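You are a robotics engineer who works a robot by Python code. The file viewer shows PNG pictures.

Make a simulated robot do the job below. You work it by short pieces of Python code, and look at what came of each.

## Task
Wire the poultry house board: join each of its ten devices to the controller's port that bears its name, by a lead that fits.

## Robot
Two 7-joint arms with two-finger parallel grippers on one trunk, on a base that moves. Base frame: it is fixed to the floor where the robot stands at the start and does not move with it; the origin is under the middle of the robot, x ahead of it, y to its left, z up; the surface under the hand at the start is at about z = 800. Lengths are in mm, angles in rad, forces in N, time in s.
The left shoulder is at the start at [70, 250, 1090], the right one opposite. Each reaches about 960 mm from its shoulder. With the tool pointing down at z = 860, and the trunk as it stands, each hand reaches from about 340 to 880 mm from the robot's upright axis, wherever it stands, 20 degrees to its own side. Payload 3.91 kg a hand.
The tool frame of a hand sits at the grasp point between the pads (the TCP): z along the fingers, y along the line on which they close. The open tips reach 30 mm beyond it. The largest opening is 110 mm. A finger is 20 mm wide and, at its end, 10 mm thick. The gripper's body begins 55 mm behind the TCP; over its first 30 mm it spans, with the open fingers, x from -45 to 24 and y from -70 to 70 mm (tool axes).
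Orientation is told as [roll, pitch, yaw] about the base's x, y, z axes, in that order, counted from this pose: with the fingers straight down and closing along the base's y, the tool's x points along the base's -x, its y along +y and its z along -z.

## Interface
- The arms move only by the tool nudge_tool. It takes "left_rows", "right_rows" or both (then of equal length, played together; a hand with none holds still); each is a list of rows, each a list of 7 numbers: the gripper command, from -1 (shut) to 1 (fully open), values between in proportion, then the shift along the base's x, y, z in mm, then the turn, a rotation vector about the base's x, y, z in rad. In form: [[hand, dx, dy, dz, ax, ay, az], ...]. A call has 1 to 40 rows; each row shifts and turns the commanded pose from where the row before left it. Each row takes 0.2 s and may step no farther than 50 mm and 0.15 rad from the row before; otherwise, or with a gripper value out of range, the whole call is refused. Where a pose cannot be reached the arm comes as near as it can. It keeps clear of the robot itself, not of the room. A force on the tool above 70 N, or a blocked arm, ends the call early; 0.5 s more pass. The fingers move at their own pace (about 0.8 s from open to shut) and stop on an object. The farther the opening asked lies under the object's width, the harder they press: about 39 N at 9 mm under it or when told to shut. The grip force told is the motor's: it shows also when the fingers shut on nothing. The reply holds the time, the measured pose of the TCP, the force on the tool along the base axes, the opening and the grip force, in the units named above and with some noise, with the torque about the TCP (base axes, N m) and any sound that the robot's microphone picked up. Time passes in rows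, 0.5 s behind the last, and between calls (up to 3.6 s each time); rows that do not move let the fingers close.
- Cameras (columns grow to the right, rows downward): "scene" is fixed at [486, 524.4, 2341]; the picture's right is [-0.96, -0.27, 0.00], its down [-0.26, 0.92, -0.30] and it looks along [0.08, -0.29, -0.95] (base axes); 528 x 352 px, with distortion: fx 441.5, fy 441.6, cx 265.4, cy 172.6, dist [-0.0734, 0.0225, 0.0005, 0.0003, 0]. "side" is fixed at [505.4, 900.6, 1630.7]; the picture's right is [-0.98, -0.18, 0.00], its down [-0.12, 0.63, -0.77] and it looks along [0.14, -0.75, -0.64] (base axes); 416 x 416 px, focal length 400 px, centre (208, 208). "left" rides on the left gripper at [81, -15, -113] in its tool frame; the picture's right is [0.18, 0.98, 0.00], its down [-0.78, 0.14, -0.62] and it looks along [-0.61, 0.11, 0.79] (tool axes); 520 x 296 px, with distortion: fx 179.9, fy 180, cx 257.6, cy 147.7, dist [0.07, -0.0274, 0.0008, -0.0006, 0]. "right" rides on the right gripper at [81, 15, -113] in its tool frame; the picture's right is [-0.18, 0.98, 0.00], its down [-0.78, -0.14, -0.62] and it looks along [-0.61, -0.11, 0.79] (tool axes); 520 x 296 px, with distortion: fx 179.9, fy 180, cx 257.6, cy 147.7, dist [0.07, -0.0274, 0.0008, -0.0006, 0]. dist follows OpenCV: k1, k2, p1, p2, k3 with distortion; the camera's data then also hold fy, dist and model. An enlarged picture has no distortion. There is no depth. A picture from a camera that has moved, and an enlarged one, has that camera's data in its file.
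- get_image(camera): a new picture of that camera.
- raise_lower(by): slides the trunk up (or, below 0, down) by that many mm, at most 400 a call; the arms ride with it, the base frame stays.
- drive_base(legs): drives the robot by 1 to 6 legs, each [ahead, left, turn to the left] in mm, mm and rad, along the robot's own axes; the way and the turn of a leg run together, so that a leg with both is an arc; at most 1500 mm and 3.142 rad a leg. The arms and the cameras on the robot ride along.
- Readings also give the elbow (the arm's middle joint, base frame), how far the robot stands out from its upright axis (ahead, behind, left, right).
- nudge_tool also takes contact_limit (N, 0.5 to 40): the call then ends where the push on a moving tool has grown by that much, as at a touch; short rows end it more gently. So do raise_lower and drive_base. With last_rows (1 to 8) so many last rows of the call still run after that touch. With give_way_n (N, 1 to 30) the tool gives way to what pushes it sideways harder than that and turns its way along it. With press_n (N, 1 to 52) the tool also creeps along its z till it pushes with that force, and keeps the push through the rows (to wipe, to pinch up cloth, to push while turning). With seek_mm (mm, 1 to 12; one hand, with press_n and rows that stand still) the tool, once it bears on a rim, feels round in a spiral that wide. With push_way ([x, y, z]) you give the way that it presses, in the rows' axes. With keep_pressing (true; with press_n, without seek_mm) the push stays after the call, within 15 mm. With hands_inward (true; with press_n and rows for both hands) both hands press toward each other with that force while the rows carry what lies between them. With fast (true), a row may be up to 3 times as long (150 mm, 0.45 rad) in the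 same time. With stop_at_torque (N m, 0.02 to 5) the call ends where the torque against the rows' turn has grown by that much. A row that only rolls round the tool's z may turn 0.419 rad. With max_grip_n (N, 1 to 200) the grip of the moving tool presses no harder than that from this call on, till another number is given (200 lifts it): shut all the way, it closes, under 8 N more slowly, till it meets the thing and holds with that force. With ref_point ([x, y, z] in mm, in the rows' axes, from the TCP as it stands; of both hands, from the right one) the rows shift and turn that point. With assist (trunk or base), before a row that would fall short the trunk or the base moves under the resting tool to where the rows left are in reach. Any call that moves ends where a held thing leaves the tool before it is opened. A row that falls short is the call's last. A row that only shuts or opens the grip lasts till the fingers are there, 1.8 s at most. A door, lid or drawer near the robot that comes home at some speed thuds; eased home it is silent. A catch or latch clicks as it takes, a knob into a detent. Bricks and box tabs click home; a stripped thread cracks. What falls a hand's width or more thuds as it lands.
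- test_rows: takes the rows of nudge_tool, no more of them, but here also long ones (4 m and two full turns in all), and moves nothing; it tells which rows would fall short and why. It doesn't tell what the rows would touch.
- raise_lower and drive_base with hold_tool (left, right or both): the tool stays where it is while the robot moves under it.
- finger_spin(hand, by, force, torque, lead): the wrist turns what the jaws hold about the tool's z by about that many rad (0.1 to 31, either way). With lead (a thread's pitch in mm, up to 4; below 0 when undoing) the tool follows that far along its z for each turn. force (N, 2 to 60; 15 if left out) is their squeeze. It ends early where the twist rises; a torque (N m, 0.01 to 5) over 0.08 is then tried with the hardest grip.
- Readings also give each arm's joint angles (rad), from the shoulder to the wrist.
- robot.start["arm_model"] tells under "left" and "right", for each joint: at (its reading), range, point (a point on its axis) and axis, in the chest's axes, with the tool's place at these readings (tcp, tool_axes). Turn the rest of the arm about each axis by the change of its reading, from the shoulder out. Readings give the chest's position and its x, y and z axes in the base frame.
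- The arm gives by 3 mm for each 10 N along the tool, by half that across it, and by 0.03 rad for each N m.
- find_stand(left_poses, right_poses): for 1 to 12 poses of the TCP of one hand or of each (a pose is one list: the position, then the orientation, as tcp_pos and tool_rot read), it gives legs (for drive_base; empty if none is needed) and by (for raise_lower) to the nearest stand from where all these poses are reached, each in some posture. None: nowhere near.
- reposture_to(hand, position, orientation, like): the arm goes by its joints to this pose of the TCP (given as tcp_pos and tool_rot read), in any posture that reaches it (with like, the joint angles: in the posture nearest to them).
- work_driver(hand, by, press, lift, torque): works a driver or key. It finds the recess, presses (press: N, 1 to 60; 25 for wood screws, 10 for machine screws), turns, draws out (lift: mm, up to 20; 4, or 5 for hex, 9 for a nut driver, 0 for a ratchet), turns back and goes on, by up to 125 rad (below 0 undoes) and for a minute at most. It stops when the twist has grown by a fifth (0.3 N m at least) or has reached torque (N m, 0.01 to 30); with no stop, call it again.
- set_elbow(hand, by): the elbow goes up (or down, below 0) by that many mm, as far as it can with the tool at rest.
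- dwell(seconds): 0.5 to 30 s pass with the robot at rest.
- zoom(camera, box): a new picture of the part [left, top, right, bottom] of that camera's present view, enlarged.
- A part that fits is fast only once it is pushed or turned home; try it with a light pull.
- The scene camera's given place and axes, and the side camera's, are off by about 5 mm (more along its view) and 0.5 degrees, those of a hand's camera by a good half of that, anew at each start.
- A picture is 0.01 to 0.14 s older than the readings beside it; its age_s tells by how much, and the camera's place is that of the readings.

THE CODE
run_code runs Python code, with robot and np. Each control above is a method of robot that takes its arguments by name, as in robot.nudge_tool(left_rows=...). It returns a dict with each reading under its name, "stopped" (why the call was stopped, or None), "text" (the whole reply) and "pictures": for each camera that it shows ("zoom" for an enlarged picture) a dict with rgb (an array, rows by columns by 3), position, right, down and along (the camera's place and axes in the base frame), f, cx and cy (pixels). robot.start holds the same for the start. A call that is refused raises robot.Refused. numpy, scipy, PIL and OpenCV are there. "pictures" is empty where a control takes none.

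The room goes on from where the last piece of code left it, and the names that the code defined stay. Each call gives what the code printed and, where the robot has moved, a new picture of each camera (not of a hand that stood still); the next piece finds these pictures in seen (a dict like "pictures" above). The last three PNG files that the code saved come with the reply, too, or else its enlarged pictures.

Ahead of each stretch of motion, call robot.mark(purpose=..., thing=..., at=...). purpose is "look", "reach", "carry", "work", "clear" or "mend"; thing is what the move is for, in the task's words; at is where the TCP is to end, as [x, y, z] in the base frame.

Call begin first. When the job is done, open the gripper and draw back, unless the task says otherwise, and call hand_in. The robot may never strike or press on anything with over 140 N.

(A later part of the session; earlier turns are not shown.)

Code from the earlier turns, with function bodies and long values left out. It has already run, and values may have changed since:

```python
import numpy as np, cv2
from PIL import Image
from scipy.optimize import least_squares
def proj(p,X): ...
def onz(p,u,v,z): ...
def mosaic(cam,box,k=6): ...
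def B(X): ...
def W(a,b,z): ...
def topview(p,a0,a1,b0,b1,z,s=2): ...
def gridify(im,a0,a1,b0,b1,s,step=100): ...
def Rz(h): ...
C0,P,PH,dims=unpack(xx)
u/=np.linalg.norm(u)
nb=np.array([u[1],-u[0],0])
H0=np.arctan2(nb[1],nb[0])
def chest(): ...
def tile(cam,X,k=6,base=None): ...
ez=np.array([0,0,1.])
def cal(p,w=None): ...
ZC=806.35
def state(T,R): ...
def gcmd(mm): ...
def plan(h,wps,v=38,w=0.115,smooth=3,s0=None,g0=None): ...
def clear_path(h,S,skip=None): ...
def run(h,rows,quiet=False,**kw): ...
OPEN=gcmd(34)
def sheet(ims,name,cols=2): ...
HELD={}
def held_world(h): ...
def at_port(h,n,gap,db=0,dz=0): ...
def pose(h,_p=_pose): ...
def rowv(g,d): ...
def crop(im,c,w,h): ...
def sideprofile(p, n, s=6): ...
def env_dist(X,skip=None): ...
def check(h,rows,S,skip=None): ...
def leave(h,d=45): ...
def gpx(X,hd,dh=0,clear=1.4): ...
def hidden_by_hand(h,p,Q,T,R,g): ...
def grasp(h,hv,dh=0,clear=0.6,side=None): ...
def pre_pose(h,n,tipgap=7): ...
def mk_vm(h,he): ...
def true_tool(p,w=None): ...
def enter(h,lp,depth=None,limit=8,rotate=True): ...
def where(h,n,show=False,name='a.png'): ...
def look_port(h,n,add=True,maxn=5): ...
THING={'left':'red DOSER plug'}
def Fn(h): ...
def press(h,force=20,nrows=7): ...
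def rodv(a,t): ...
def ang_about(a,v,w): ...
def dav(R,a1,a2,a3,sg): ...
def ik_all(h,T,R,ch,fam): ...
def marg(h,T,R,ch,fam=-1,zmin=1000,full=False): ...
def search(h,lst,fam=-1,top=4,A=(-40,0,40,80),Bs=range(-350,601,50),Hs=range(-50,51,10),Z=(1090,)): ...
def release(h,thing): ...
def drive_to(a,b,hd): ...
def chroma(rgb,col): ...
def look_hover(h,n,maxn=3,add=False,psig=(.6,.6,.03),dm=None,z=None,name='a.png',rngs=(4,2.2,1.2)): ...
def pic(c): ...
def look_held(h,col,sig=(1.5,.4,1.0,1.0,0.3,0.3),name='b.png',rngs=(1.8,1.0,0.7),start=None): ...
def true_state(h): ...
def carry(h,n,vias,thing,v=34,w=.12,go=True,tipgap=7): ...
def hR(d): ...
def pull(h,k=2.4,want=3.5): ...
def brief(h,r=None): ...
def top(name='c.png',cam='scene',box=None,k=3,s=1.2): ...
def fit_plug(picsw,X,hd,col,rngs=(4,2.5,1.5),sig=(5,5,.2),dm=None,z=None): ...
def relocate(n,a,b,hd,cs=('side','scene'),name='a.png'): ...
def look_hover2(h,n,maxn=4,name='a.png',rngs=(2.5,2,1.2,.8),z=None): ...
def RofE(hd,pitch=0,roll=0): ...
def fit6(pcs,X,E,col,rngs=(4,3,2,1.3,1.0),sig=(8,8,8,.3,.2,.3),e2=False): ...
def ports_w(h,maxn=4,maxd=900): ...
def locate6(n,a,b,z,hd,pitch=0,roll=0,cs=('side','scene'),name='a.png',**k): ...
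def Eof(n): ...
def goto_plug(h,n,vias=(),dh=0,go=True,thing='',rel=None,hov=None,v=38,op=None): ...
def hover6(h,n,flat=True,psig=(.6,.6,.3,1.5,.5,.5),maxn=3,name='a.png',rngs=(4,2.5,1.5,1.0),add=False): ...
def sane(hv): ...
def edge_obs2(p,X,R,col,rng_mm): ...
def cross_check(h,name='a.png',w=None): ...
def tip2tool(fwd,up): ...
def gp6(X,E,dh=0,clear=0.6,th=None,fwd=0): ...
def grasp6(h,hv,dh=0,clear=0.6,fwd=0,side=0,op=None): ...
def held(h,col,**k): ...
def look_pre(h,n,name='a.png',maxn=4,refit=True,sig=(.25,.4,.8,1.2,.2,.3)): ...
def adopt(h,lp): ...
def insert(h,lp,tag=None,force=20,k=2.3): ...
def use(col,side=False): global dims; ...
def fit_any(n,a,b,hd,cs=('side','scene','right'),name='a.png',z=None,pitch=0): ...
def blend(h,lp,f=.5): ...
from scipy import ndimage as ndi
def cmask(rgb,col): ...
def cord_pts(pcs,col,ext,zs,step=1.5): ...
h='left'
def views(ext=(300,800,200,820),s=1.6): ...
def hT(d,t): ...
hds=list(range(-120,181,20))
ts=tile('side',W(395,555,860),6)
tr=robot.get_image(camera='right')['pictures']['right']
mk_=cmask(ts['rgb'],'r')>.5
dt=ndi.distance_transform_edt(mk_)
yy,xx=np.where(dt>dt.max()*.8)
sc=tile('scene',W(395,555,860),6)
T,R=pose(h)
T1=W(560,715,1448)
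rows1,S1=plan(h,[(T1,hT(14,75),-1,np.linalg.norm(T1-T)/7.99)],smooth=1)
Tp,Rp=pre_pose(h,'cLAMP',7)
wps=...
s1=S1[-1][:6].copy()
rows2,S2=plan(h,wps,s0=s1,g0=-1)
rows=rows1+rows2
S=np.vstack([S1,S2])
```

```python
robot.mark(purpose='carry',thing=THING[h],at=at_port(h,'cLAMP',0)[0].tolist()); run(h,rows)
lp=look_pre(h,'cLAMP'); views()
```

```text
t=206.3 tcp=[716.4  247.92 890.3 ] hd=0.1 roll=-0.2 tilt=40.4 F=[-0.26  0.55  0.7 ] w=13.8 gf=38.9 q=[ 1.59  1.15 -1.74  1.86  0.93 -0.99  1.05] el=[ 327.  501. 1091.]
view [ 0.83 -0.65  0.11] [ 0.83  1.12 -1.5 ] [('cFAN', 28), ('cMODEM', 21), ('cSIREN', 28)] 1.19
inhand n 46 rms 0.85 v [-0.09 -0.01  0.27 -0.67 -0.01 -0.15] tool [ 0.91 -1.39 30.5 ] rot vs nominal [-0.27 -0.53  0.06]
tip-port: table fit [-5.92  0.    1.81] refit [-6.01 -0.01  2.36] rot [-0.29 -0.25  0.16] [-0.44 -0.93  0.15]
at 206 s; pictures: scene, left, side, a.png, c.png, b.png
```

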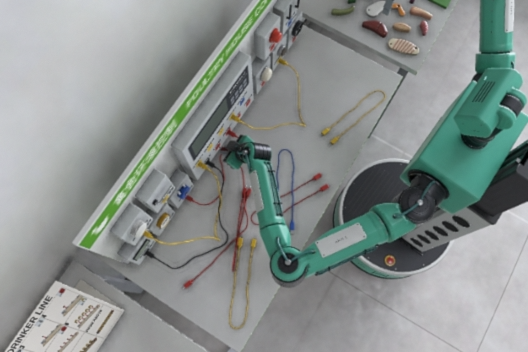

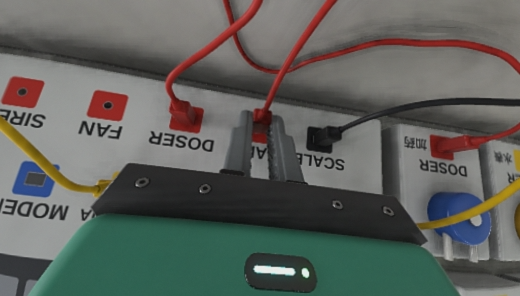

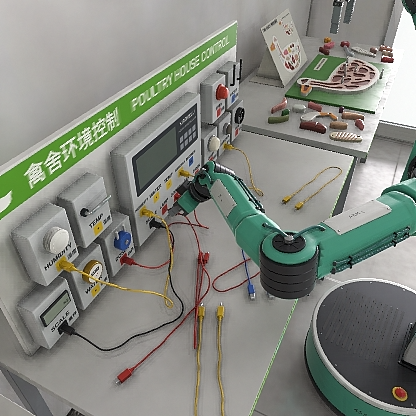

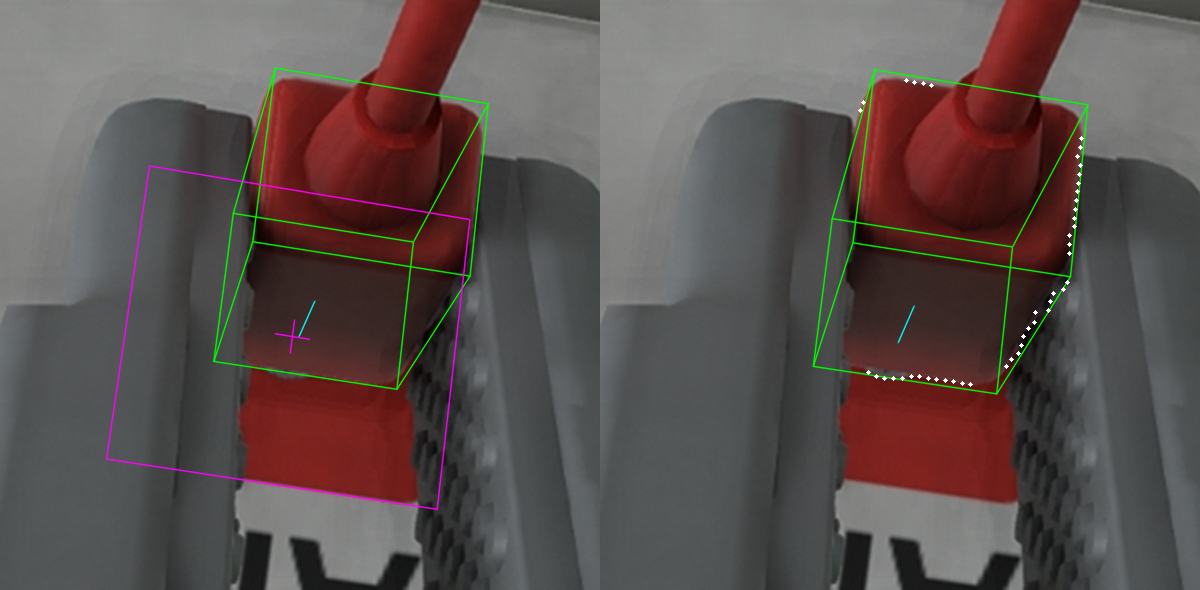

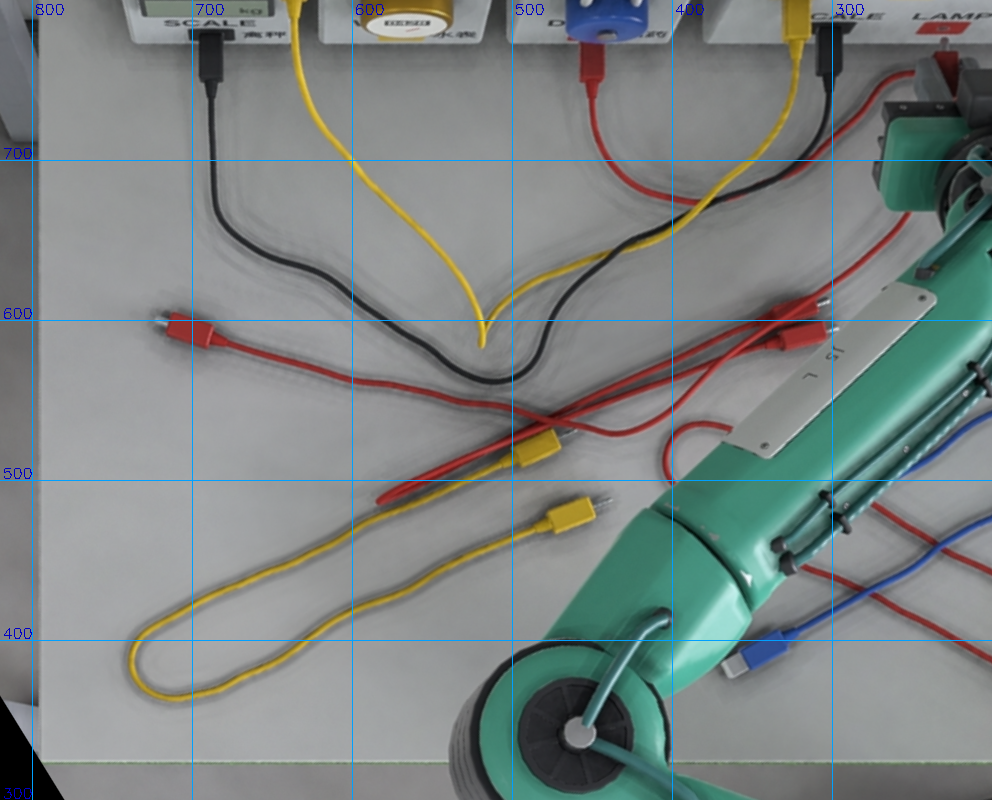

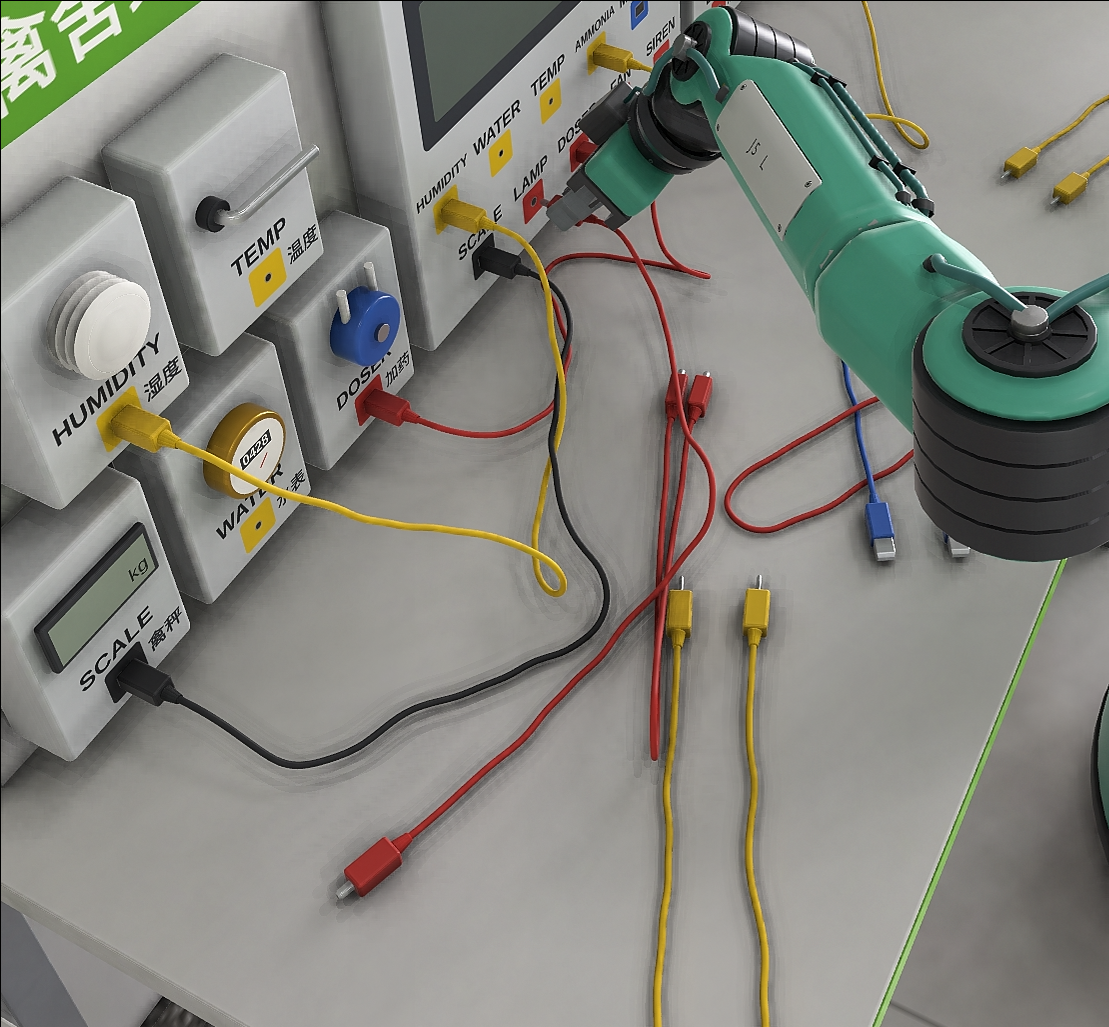

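```python
ok,wh=insert(h,blend(h,lp),'R1',k=2.5)
```

```text
t=209.1 tcp=[727.98 247.78 888.7 ] hd=-0.4 roll=0.2 tilt=39.2 F=[-0.23  1.18  0.7 ] w=13.8 gf=39.2 q=[ 1.58  1.12 -1.73  1.81  0.96 -0.99  1.01] el=[ 337.  496. 1093.]
   !! ['stopped in row 11 (left hand): the force on the tool changed by as much as was asked; the commanded pose now l']
view [-0.52 -1.01 -0.38] [0.7  1.18 1.18] [('cFAN', 28), ('cMODEM', 13), ('cSIREN', 18)] 0.52
front-port [-4.95  0.14  0.13] tip-port [4.55 0.09 0.02] rot [ 0.14  0.66 -0.26]
t=210.6 tcp=[732.65 247.45 888.1 ] hd=-0.3 roll=0.5 tilt=39.0 F=[-17.53  -1.24   1.9 ] w=13.8 gf=39.3 q=[ 1.58  1.1  -1.72  1.78  0.98 -0.99  0.99] el=[ 345.  493. 1092.]
   !! ['heard: snap']
snap True
pulled 8.4 F [ 0.42 -1.85  3.5 ] None []
pulled 0.8 F [ 3.49 -1.3   1.1 ] None []
view [-0.32 -1.04 -0.2 ] [-0.38  0.29  0.12] [('cFAN', 28), ('cMODEM', 11)] 0.16
front-port [-0.31  0.19  0.05] tip-port [9.19 0.14 0.05] rot [ 0.35  0.   -0.3 ]
HOME
at 213 s; pictures: scene, left, side, a.png
```

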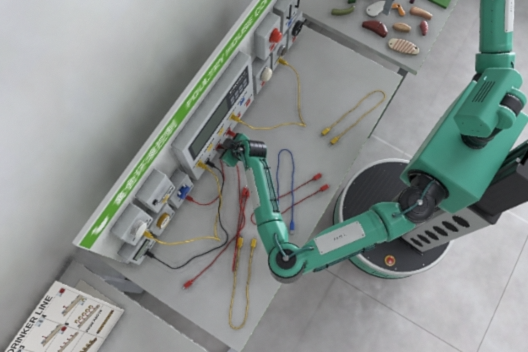

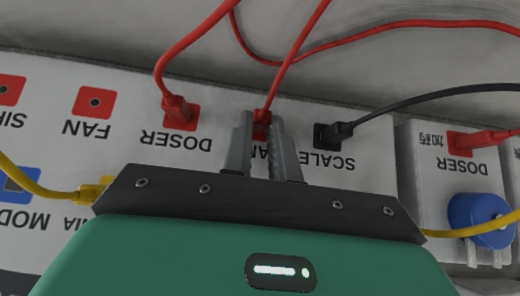

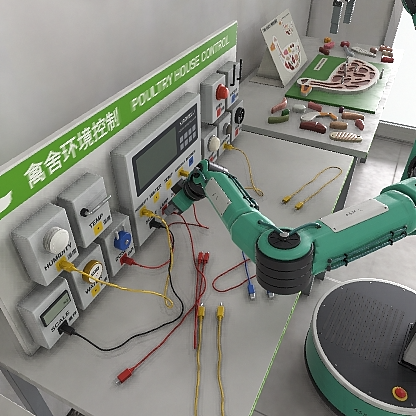

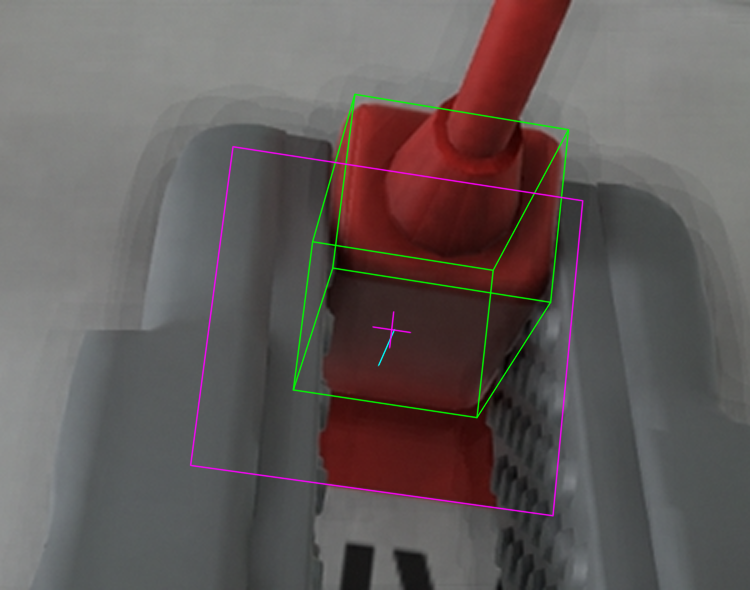

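```python
fit_any('R1d',595,702,75,cs=('side','scene'))
goto_plug('left','R1d',vias=[(W(600,290,1000),hR(10)),(W(500,560,1020),hR(55)),(W(560,680,950),hR(74))],rel='cLAMP',thing='red lead for the lamp',go=False,v=44)
```

```text
0 [593.42 701.39 806.  ] [71.5   0.55 -1.67] [43, 35] 72.2
45 [593.42 701.39 806.  ] [71.5   0.55 -1.63] [43, 35] 72.3
90 [593.38 701.41 806.08] [ 71.35   0.99 101.58] [44, 38] 64.0
-45 [593.38 701.41 806.09] [ 71.35   0.97 -78.31] [44, 38] 64.2
=> [593.42 701.39 806.  ] [71.5   0.55 -1.63] flat
21 rows; every row is in reach | f_table=46.4@21 f_face=5.2@0 f_plugged=31.0@0 b_face=22.8@0 b_plugged=29.5@0 | {'q': array([ 1.63,  1.53, -1.81,  1.46,  0.88, -1.24,  1.47]), 'margin': np.float64(0.31), 'elbow_min': 1078, 'err': np.float64(0.0), 'elbow': array([ 185.,  562., 1089.])}
at grasp {'f_table': 1.4, 'b_table': 23.1} margin 0.62
at 213 s; pictures: scene, side, a.png
```

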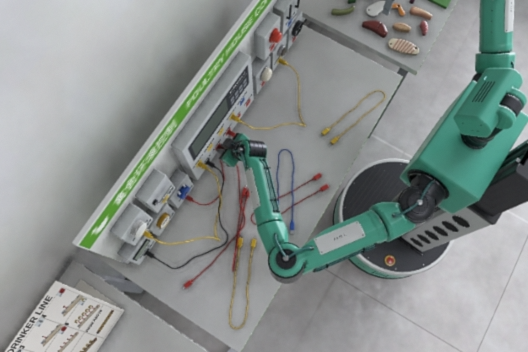

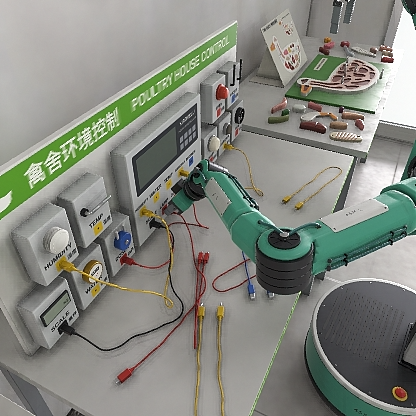

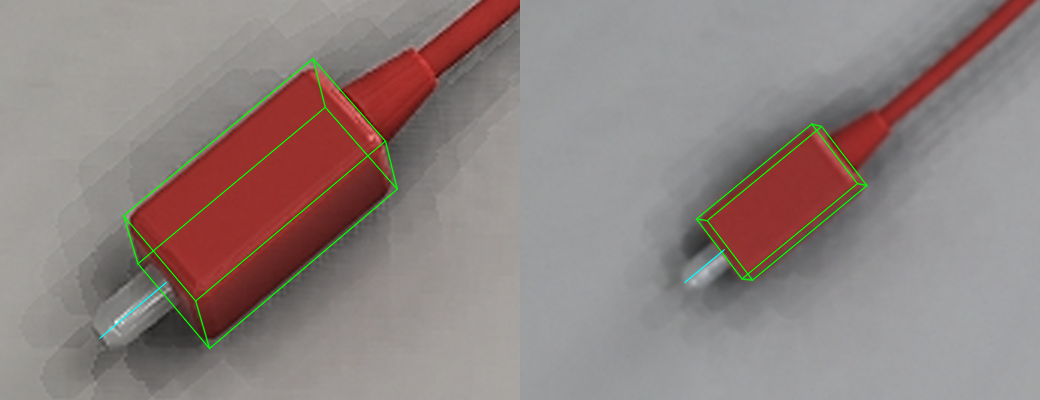

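```python
goto_plug('left','R1d',vias=[(W(600,290,1000),hR(10)),(W(500,560,1020),hR(55)),(W(560,680,950),hR(71))],rel='cLAMP',thing='red lead for the lamp',go=True,v=44)
hv=hover6(h,'R1d'); print(sane(hv))
if sane(hv):
    grasp6(h,hv); held(h,'r')
```

```text
21 rows; every row is in reach | f_table=46.4@21 f_face=5.2@0 f_plugged=31.0@0 b_face=22.8@0 b_plugged=29.5@0 | {'q': array([ 1.63,  1.53, -1.82,  1.46,  0.88, -1.24,  1.47]), 'margin': np.float64(0.31), 'elbow_min': 1078, 'err': np.float64(0.0), 'elbow': array([ 185.,  562., 1089.])}
at grasp {'f_table': 1.4, 'b_table': 23.1} margin 0.62
t=218.5 tcp=[586.79 687.01 874.1 ] hd=71.3 roll=-0.2 tilt=39.6 F=[-0.37  0.21 -0.3 ] w=33.6 gf=0.0 q=[ 1.57  1.54 -1.75  1.46  0.89 -1.24  1.46] el=[ 182.  561. 1090.]
hover R1d w [ 0.45 -0.36  0.95] [-0.03 -0.4  -0.19] [] 35 edge px 1.11 plug moved [-0.16  0.07 -0.  ] [ 0.22 -0.    0.01] true-read [ 0.31 -1.25  0.2 ]
True
{'f_table': (0.6, 6)}
t=220.7 tcp=[587.42 686.25 829.5 ] hd=72.0 roll=0.0 tilt=40.1 F=[-0.36 -0.21  0.7 ] w=14.1 gf=38.9 q=[ 1.49  1.51 -1.78  1.44  0.87 -1.16  1.55] el=[ 190.  558. 1082.]
inhand n 48 rms 0.39 v [-0.08  0.15 -0.19 -0.4   0.07 -0.09] tool [ 1.89 -1.47 28.18] rot vs nominal [-0.12 -0.4   0.06]
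held: rel [  2.6  -23.06 154.9 ] plug centre from fingertip centre (fwd,side,up) [-2.08  0.15 -1.09] rot [-0.09 -0.4   0.07] tilt 40.11 z-ZC 0.95
at 221 s; pictures: scene, left, side, a.png, b.png
```

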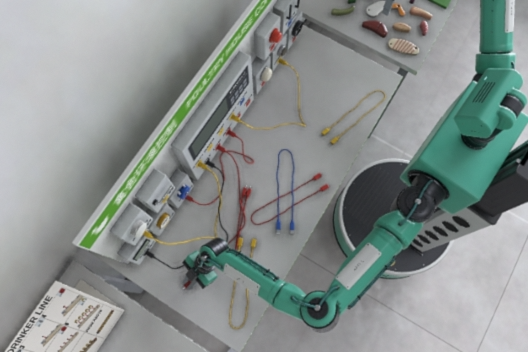

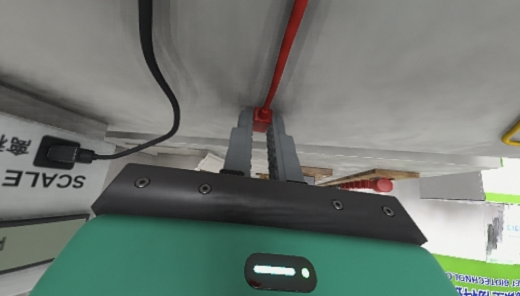

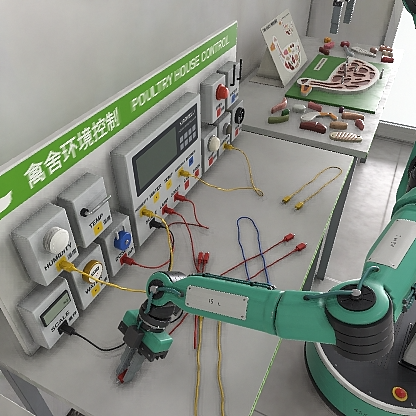

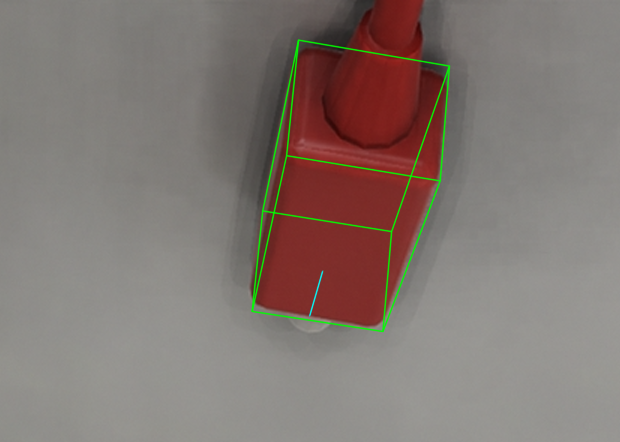

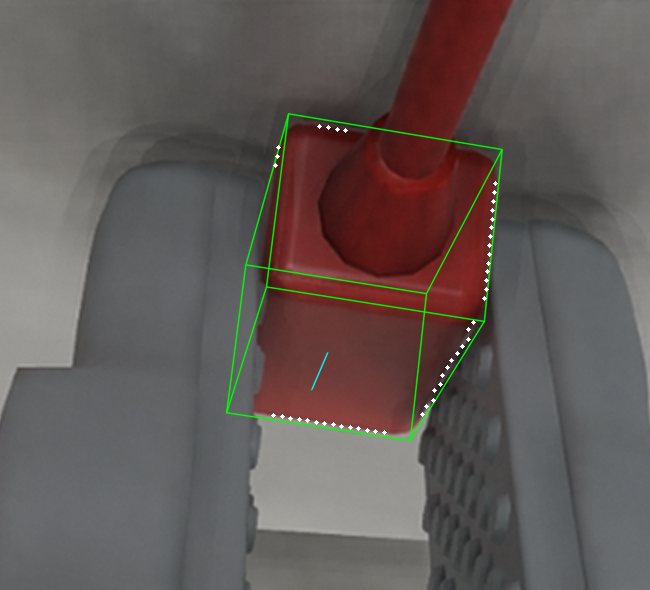

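```python
T,R=pose(h)
vias=[(T+ez*60-R[:,2]*10,R,22),(W(510,610,1040),hR(50)),(W(510,420,1190),hT(25,55)),(W(540,160,1220),hT(0,60)),(W(590,-30,1080),hT(-8,50)),(W(660,-64,930),hR(0))]
carry(h,'dLAMP',vias,'red lead for the lamp',v=36,go=False)
```

```text
40 rows; every row is in reach | f_table=1.7@0 f_face=20.4@40 f_knob=21.8@40 b_table=23.3@0 b_face=38.0@40 b_knob=19.2@40 | {'q': array([ 1.47,  0.46, -1.61,  1.67,  0.78, -1.36,  1.43]), 'margin': np.float64(0.19), 'elbow_min': 1052, 'err': np.float64(0.0), 'elbow': array([ 487.,  288., 1052.])}
at 221 s; pictures: scene, side
```

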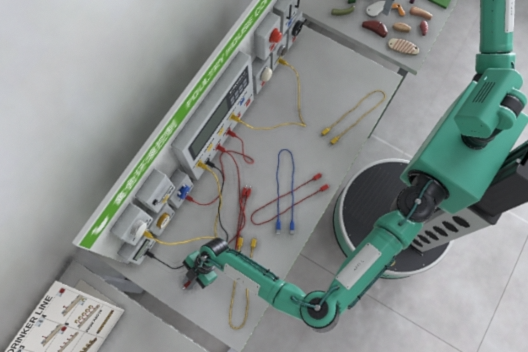

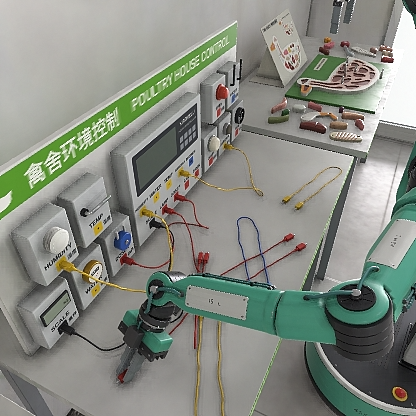

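```python
for n in('dLAMP','dAMM','dFAN','dSIREN','dMODEM','dWATER','dTEMP','dDOSER'):
    Ts,Rs=at_port(h,n,0); print(n,{k:v[0] for k,v in clear_path(h,[np.r_[state(Ts,Rs),gcmd(14)]],n).items() if v[0]<40}, 'open',{k:v[0] for k,v in clear_path(h,[np.r_[state(Ts,Rs),OPEN]],n).items() if v[0]<20})
```

```text
dLAMP {'f_face': 3.9, 'f_knob': 18.0, 'b_face': 21.5, 'b_knob': 6.6} open {'f_face': 3.9, 'b_knob': 9.5}
dAMM {'f_face': 3.9, 'f_knob': 22.8, 'b_face': 21.5, 'b_knob': 16.0} open {'f_face': 3.9, 'b_knob': 18.4}
dFAN {'f_face': 3.9, 'f_knob': 10.3, 'b_face': 21.5, 'b_knob': 8.5} open {'f_face': 3.9, 'f_knob': 12.6, 'b_knob': 9.8}
dSIREN {'f_face': 3.9, 'f_knob': 22.0, 'b_face': 21.5, 'b_knob': 7.2} open {'f_face': 3.9, 'b_knob': 9.8}
dMODEM {'f_face': 3.9, 'f_knob': 0.0, 'b_face': 21.5, 'b_knob': 5.5} open {'f_face': 3.9, 'f_knob': 0.0, 'b_knob': 5.5}
dWATER {'f_face': 3.9, 'f_knob': 18.4, 'b_face': 21.5, 'b_knob': 13.1} open {'f_face': 3.9, 'b_knob': 15.1}
dTEMP {'f_face': 3.9, 'f_knob': 2.0, 'b_face': 21.5, 'b_knob': 0.7} open {'f_face': 3.9, 'f_knob': 4.5, 'b_knob': 2.5}
dDOSER {'f_face': 3.9, 'f_knob': 8.8, 'b_face': 21.5, 'b_knob': 11.5} open {'f_face': 3.9, 'f_knob': 10.1, 'b_knob': 11.5}
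at 221 s; pictures: none, as the robot has not moved
```

```python
carry(h,'dLAMP',vias,'red lead for the lamp',v=36)
lp=look_pre(h,'dLAMP'); top('c.png')
m=mosaic('side',[60,130,360,416],3); Image.fromarray(m['rgb']).save('b.png')
```

```text
40 rows; every row is in reach | f_table=1.7@0 f_face=20.4@40 f_knob=21.8@40 b_table=23.3@0 b_face=38.0@40 b_knob=19.2@40 | {'q': array([ 1.47,  0.46, -1.61,  1.67,  0.78, -1.36,  1.43]), 'margin': np.float64(0.19), 'elbow_min': 1052, 'err': np.float64(0.0), 'elbow': array([ 487.,  288., 1052.])}
t=229.5 tcp=[715.48 -66.02 875.4 ] hd=-0.0 roll=0.1 tilt=39.8 F=[ 0.38  0.11 -0.3 ] w=14.1 gf=39.1 q=[ 1.5   0.46 -1.65  1.69  0.79 -1.35  1.46] el=[ 488.  289. 1062.]
view [-0.05 -0.93 -0.79] [-1.36 -1.58  0.75] [('cSIREN', 28), ('cSIREN', 9), ('cFAN', 28), ('cTEMP', 23)] 0.26
inhand n 48 rms 0.87 v [-0.13  0.17  0.19 -0.34  0.05 -0.23] tool [ 2.01 -1.16 30.86] rot vs nominal [-0.34 -0.76  0.19]
tip-port: table fit [-7.65 -2.32 -1.07] refit [-7.78 -2.14 -0.75] rot [-0.01 -0.24  0.11] [-0.25 -0.58  0.16]
at 230 s; pictures: scene, left, side, a.png, c.png, b.png
```

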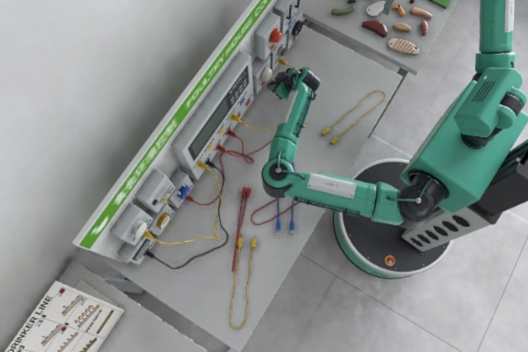

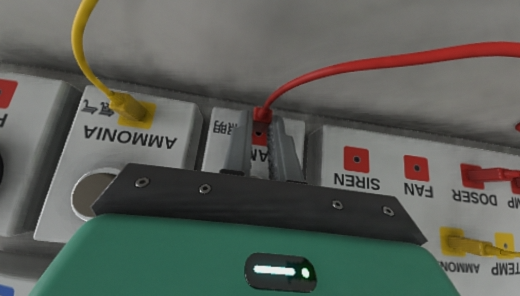

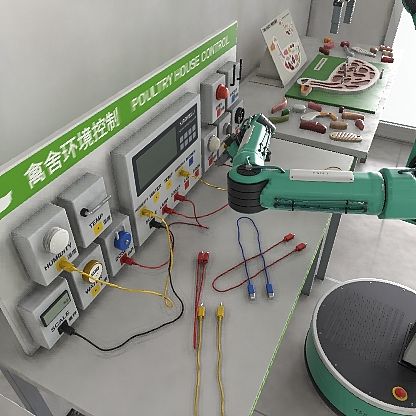

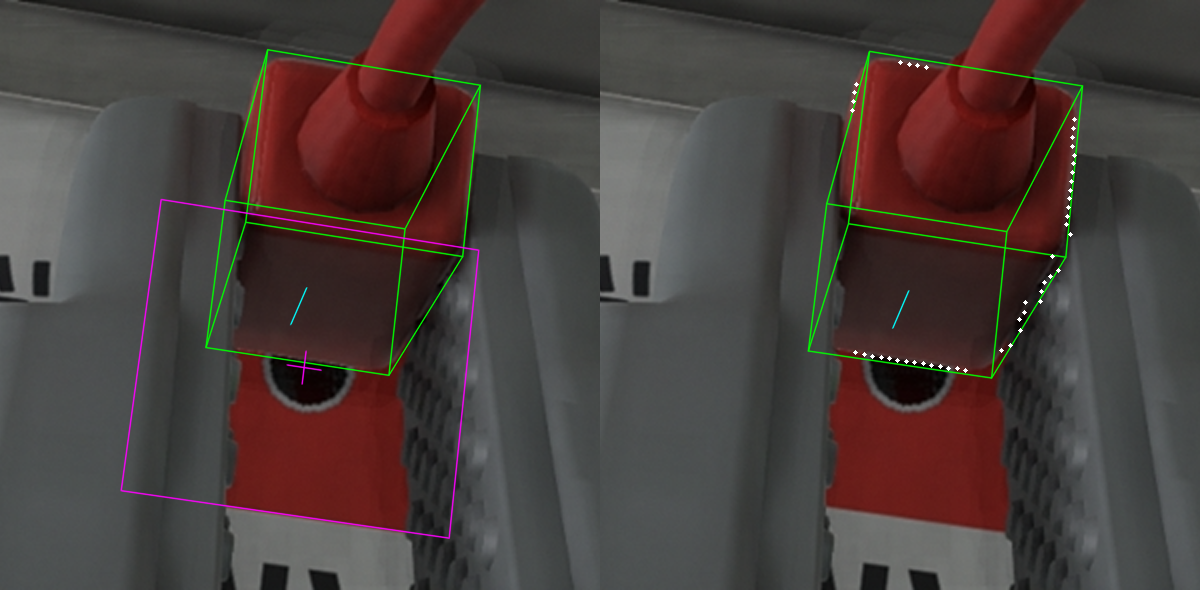

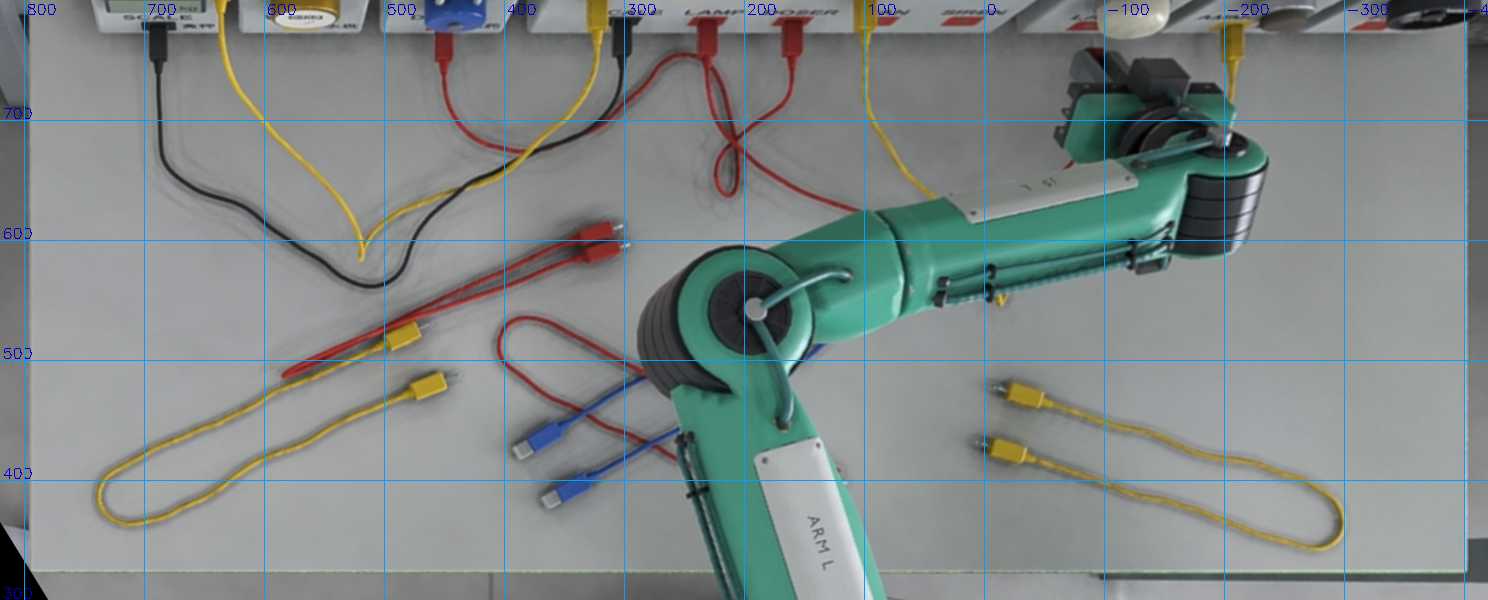

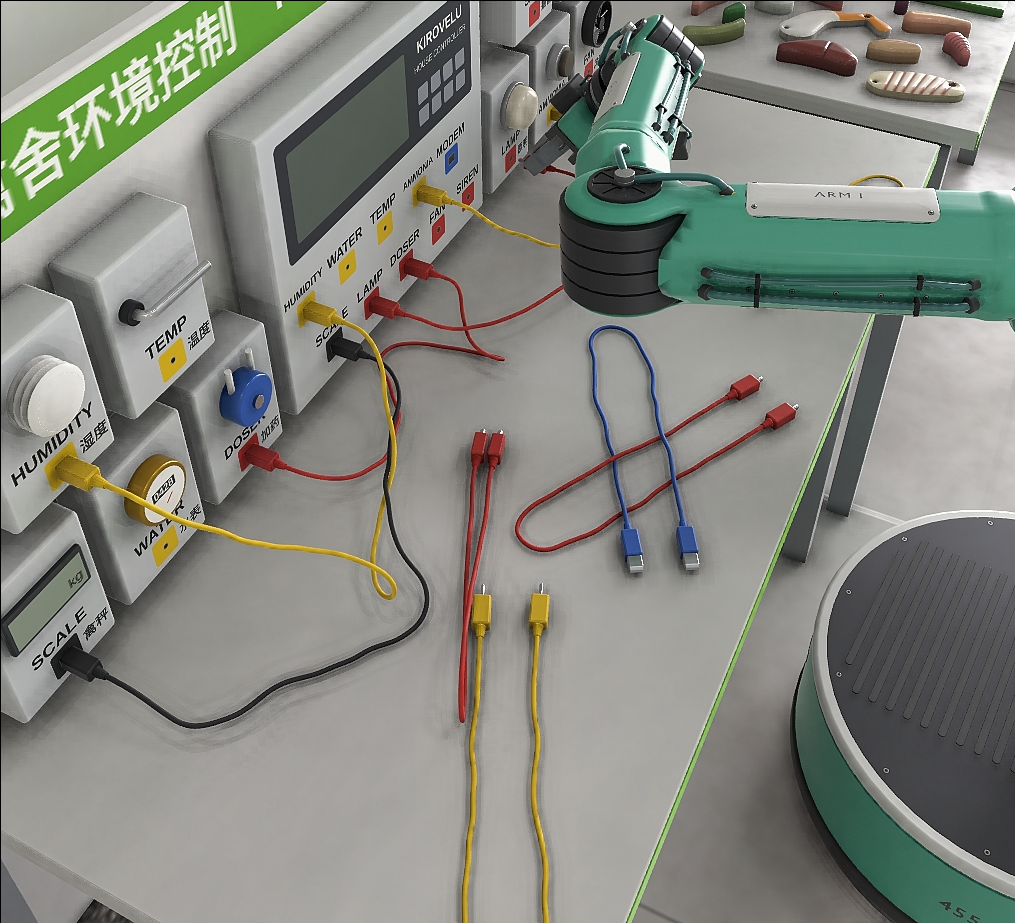

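```python
def ringfit(h,n,w,show='a.png'):
    p=tile(h,P[n],6); pc=cal(p,w); s=20; e=9
    bb,zz=np.meshgrid(np.arange(e,-e,-1/s),np.arange(e,-e,-1/s))
    X=P[n]+bb[...,None]*u+zz[...,None]*ez
    uv=proj(pc,X.reshape(-1,3)).reshape(bb.shape+(2,)).astype(np.float32)
    im=cv2.remap(p['rgb'],uv[...,0],uv[...,1],cv2.INTER_CUBIC)
    f=im.astype(float); grey=(f.min(2)>70)&(f.max(2)-f.min(2)<35)&(np.hypot(bb,zz)<5)&(np.hypot(bb,zz)>2)
    pts=np.c_[bb[grey],zz[grey]]
    sol=least_squares(lambda v:np.hypot(*(pts-v[:2]).T)-v[2],[0,0,3.3],loss='soft_l1',f_scale=.3).x
    im=cv2.resize(im,None,fx=2,fy=2); cv2.circle(im,(int((e-sol[0])*s*2),int((e-sol[1])*s*2)),int(sol[2]*s*2),(0,255,0),1); cv2.drawMarker(im,(e*s*2,e*s*2),(255,0,255))
    Image.fromarray(im).save(show); print(n,len(pts),sol); return sol
ringfit(h,'dLAMP',lp['w']); ringfit(h,'cSIREN',lp['w'],'b.png')
```

```text
dLAMP 2588 [ 0.4  -0.11  3.63]
cSIREN 5277 [ 0.32 -0.05  3.58]
at 230 s; pictures: a.png, b.png
```

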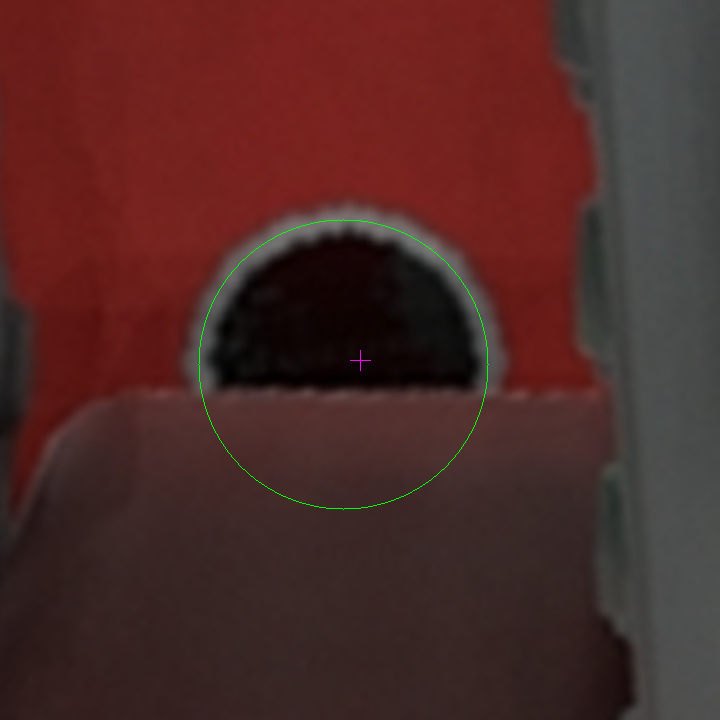

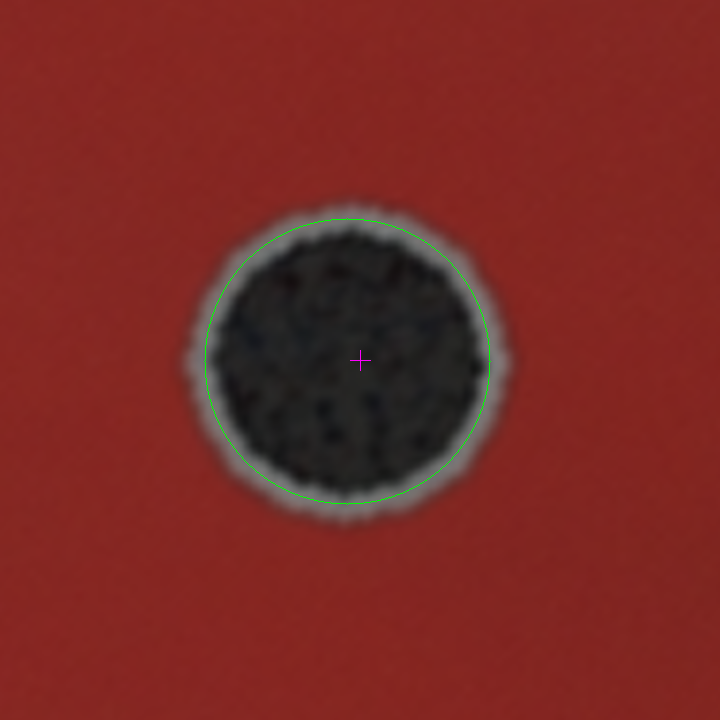

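```python
l2=blend(h,lp); l2['tip']=l2['tip']-u*0.3
ok,wh=insert(h,l2,'R1',k=2.35)
```

```text
t=232.2 tcp=[731.49 -63.44 877.2 ] hd=-0.4 roll=0.2 tilt=38.8 F=[ 0.67 -1.26  0.3 ] w=14.1 gf=38.6 q=[ 1.51  0.46 -1.66  1.64  0.83 -1.31  1.42] el=[ 488.  287. 1066.]
   !! ['stopped in row 11 (left hand): the force on the tool changed by as much as was asked; the commanded pose now l']
view [ 0.69 -0.48  0.57] [-0.75 -0.12 -0.6 ] [('cSIREN', 28), ('cFAN', 28)] 0.13
front-port [-3.88  0.47 -0.06] tip-port [ 5.62  0.4  -0.18] rot [-0.06  0.7  -0.38]
t=233.8 tcp=[734.89 -63.72 876.9 ] hd=-0.4 roll=0.3 tilt=38.3 F=[-19.52   0.27   0.7 ] w=14.1 gf=40.1 q=[ 1.51  0.45 -1.65  1.61  0.85 -1.31  1.39] el=[ 489.  287. 1065.]
   !! ['heard: snap']
snap True
pulled 9.8 F [ 2.32 -1.94  0.1 ] None []
view [ 0.37 -0.15 -0.84] [ 0.56  0.22 -0.82] [('cSIREN', 28), ('cFAN', 28)] 0.13
front-port [ 0.68  0.59 -0.2 ] tip-port [10.18  0.53 -0.2 ] rot [-0.04  0.02 -0.31]
HOME
at 235 s; pictures: scene, left, side, a.png
```

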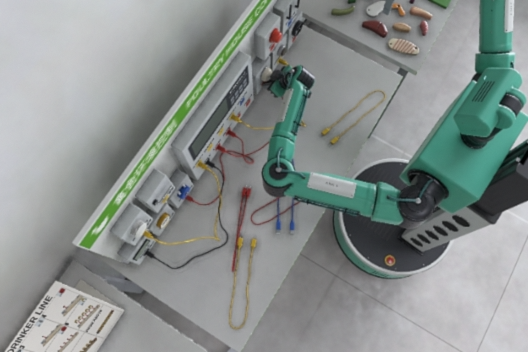

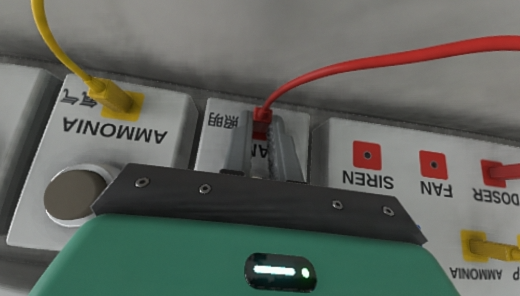

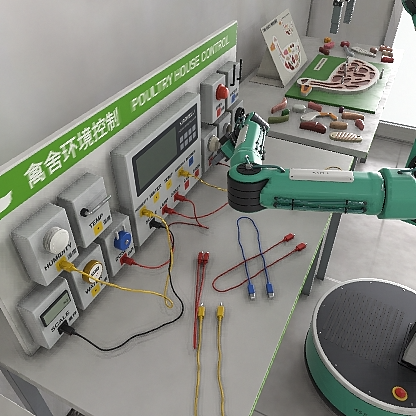

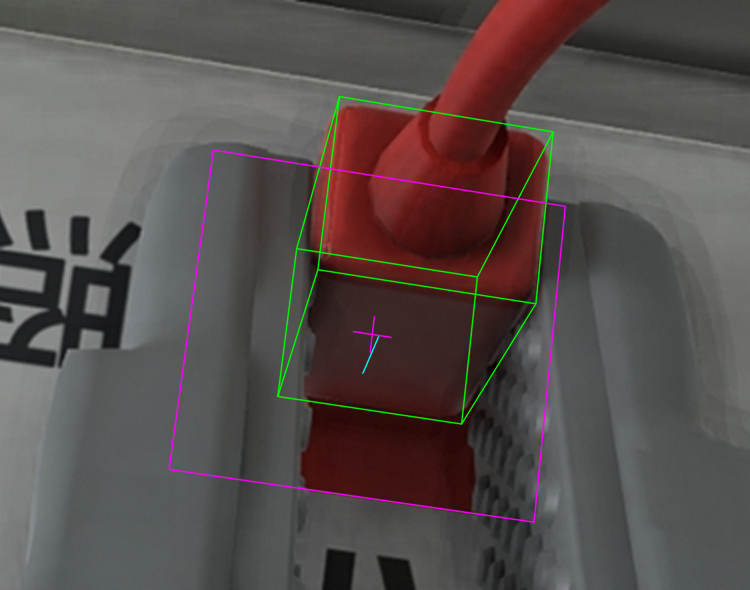

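```python
X=W(595,335,806)
t1=tile('scene',X,6); t2_=tile('side',X,6); t3=tile('right',X,6)
ext=(540,650,280,420); s=6
sheet([gridify(topview(cal(t),*ext,808,s),*ext,s,20) for t in(t1,t2_)],'a.png',2)
sheet([cv2.resize(t['rgb'],None,fx=2,fy=2,interpolation=cv2.INTER_CUBIC) for t in (t2_,t3)],'b.png',2)
```

```text
at 235 s; pictures: a.png
```

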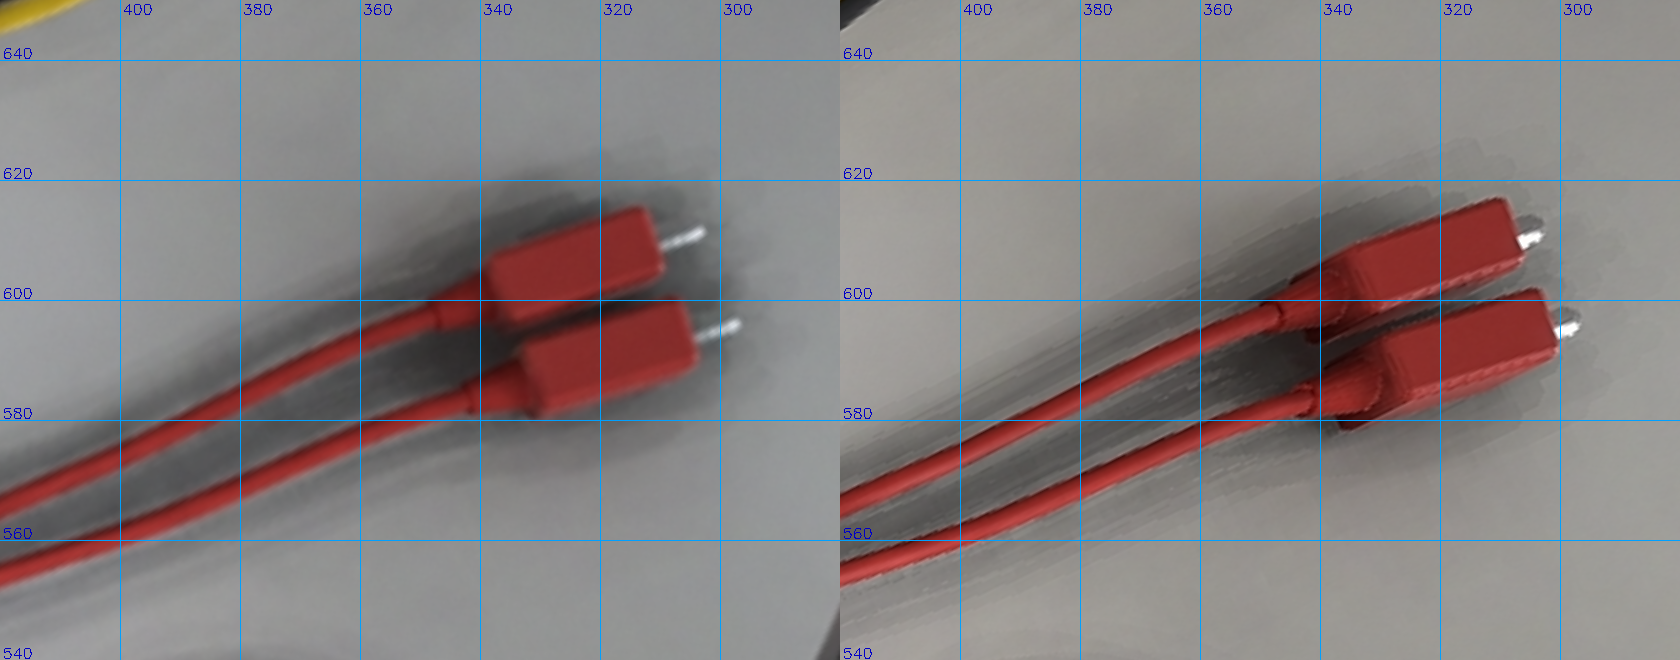

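```python
fit_any('R3e',590.5,318,-73,cs=('side','scene'),z=ZC+1.1,name='a.png')
fit_any('R3f',605,324.5,-72,cs=('side','scene'),z=ZC+1.1,name='b.png')
```

```text
0 [591.14 318.09 804.91] [-75.19 -10.61   8.55] [31, 31] 26.0
45 [590.78 318.77 806.42] [-73.22   0.36  90.57] [35, 37] 64.4
90 [590.78 318.78 806.42] [-73.22   0.35  90.59] [35, 37] 64.3
-45 [591.   318.6  805.82] [-73.73 -18.81 -75.75] [37, 35] 44.9
=> [590.78 318.77 806.42] [-73.22   0.36   0.57] on its side
0 [605.22 325.03 807.42] [-72.5   -0.14  10.21] [20, 21] 15.6
45 [605.41 324.4  806.92] [-72.09   0.5    8.04] [18, 21] 14.0
90 [605.5  324.98 806.98] [-71.09   0.63  93.84] [34, 37] 60.3
-45 [605.95 324.56 805.89] [-72.51 -18.23 -79.35] [36, 33] 52.8
=> [605.5  324.98 806.98] [-71.09   0.63   3.84] on its side
at 235 s; pictures: a.png, b.png
```

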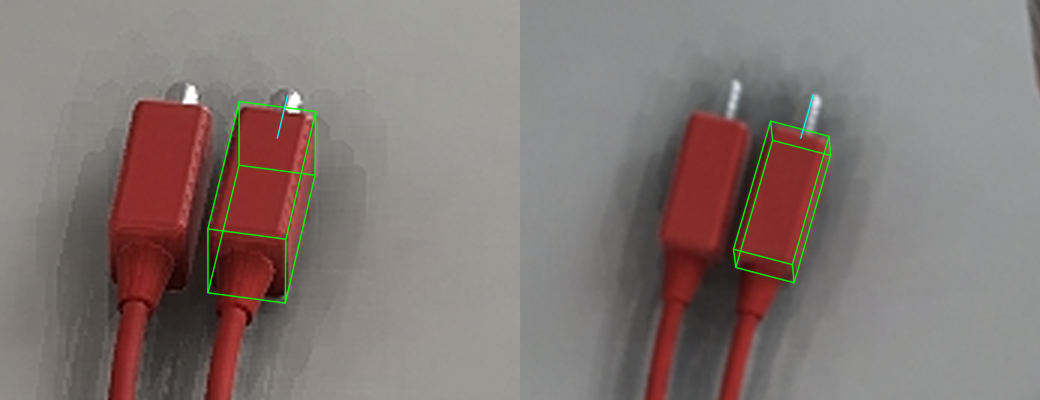

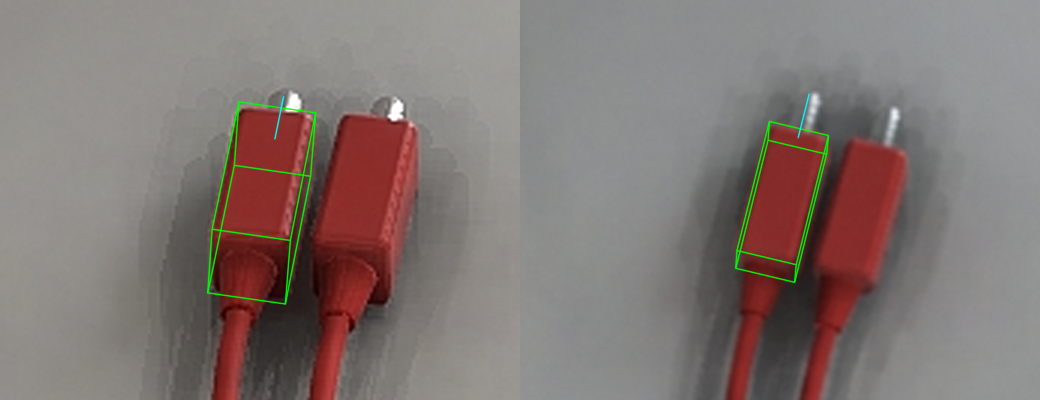

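```python
fw=Rz(PH['R3e'])[:,0]; lf=np.cross(ez,fw)
goto_plug('left','R3e',vias=[(W(620,0,980),hR(-20)),(W(570,270,980),hR(-62))],rel='dLAMP',thing='red lead for the fan',hov=ez*42-fw*28-lf*13.5,go=True,v=42)
use('r',True); hv=hover6(h,'R3e',flat=False); print(sane(hv))
```

```text
19 rows; every row is in reach | f_table=44.5@19 f_face=4.3@0 f_knob=10.9@2 b_face=21.8@0 b_knob=9.0@2 | {'q': array([ 1.47,  1.56, -1.65,  1.74,  2.2 , -1.06, -1.22]), 'margin': np.float64(0.34), 'elbow_min': 1063, 'err': np.float64(0.0), 'elbow': array([ 176.,  562., 1086.])}
at grasp {'f_table': 2.5, 'b_table': 24.2} margin 0.57
t=240.7 tcp=[563.02 357.63 872.3 ] hd=-73.0 roll=0.0 tilt=39.8 F=[ 0.12 -0.07  0.4 ] w=34.0 gf=0.0 q=[ 1.36  1.56 -1.54  1.75  2.19 -1.06 -1.21] el=[ 171.  561. 1089.]
hover R3e w [-0.22  0.23 -0.37] [ 0.22  0.1  -0.06] [] 19 edge px 0.32 plug moved [ 0.08 -0.05  0.03] [-0.06 -0.06  0.05] true-read [0.62 1.71 1.99]
True
at 241 s; pictures: scene, left, side, a.png
```

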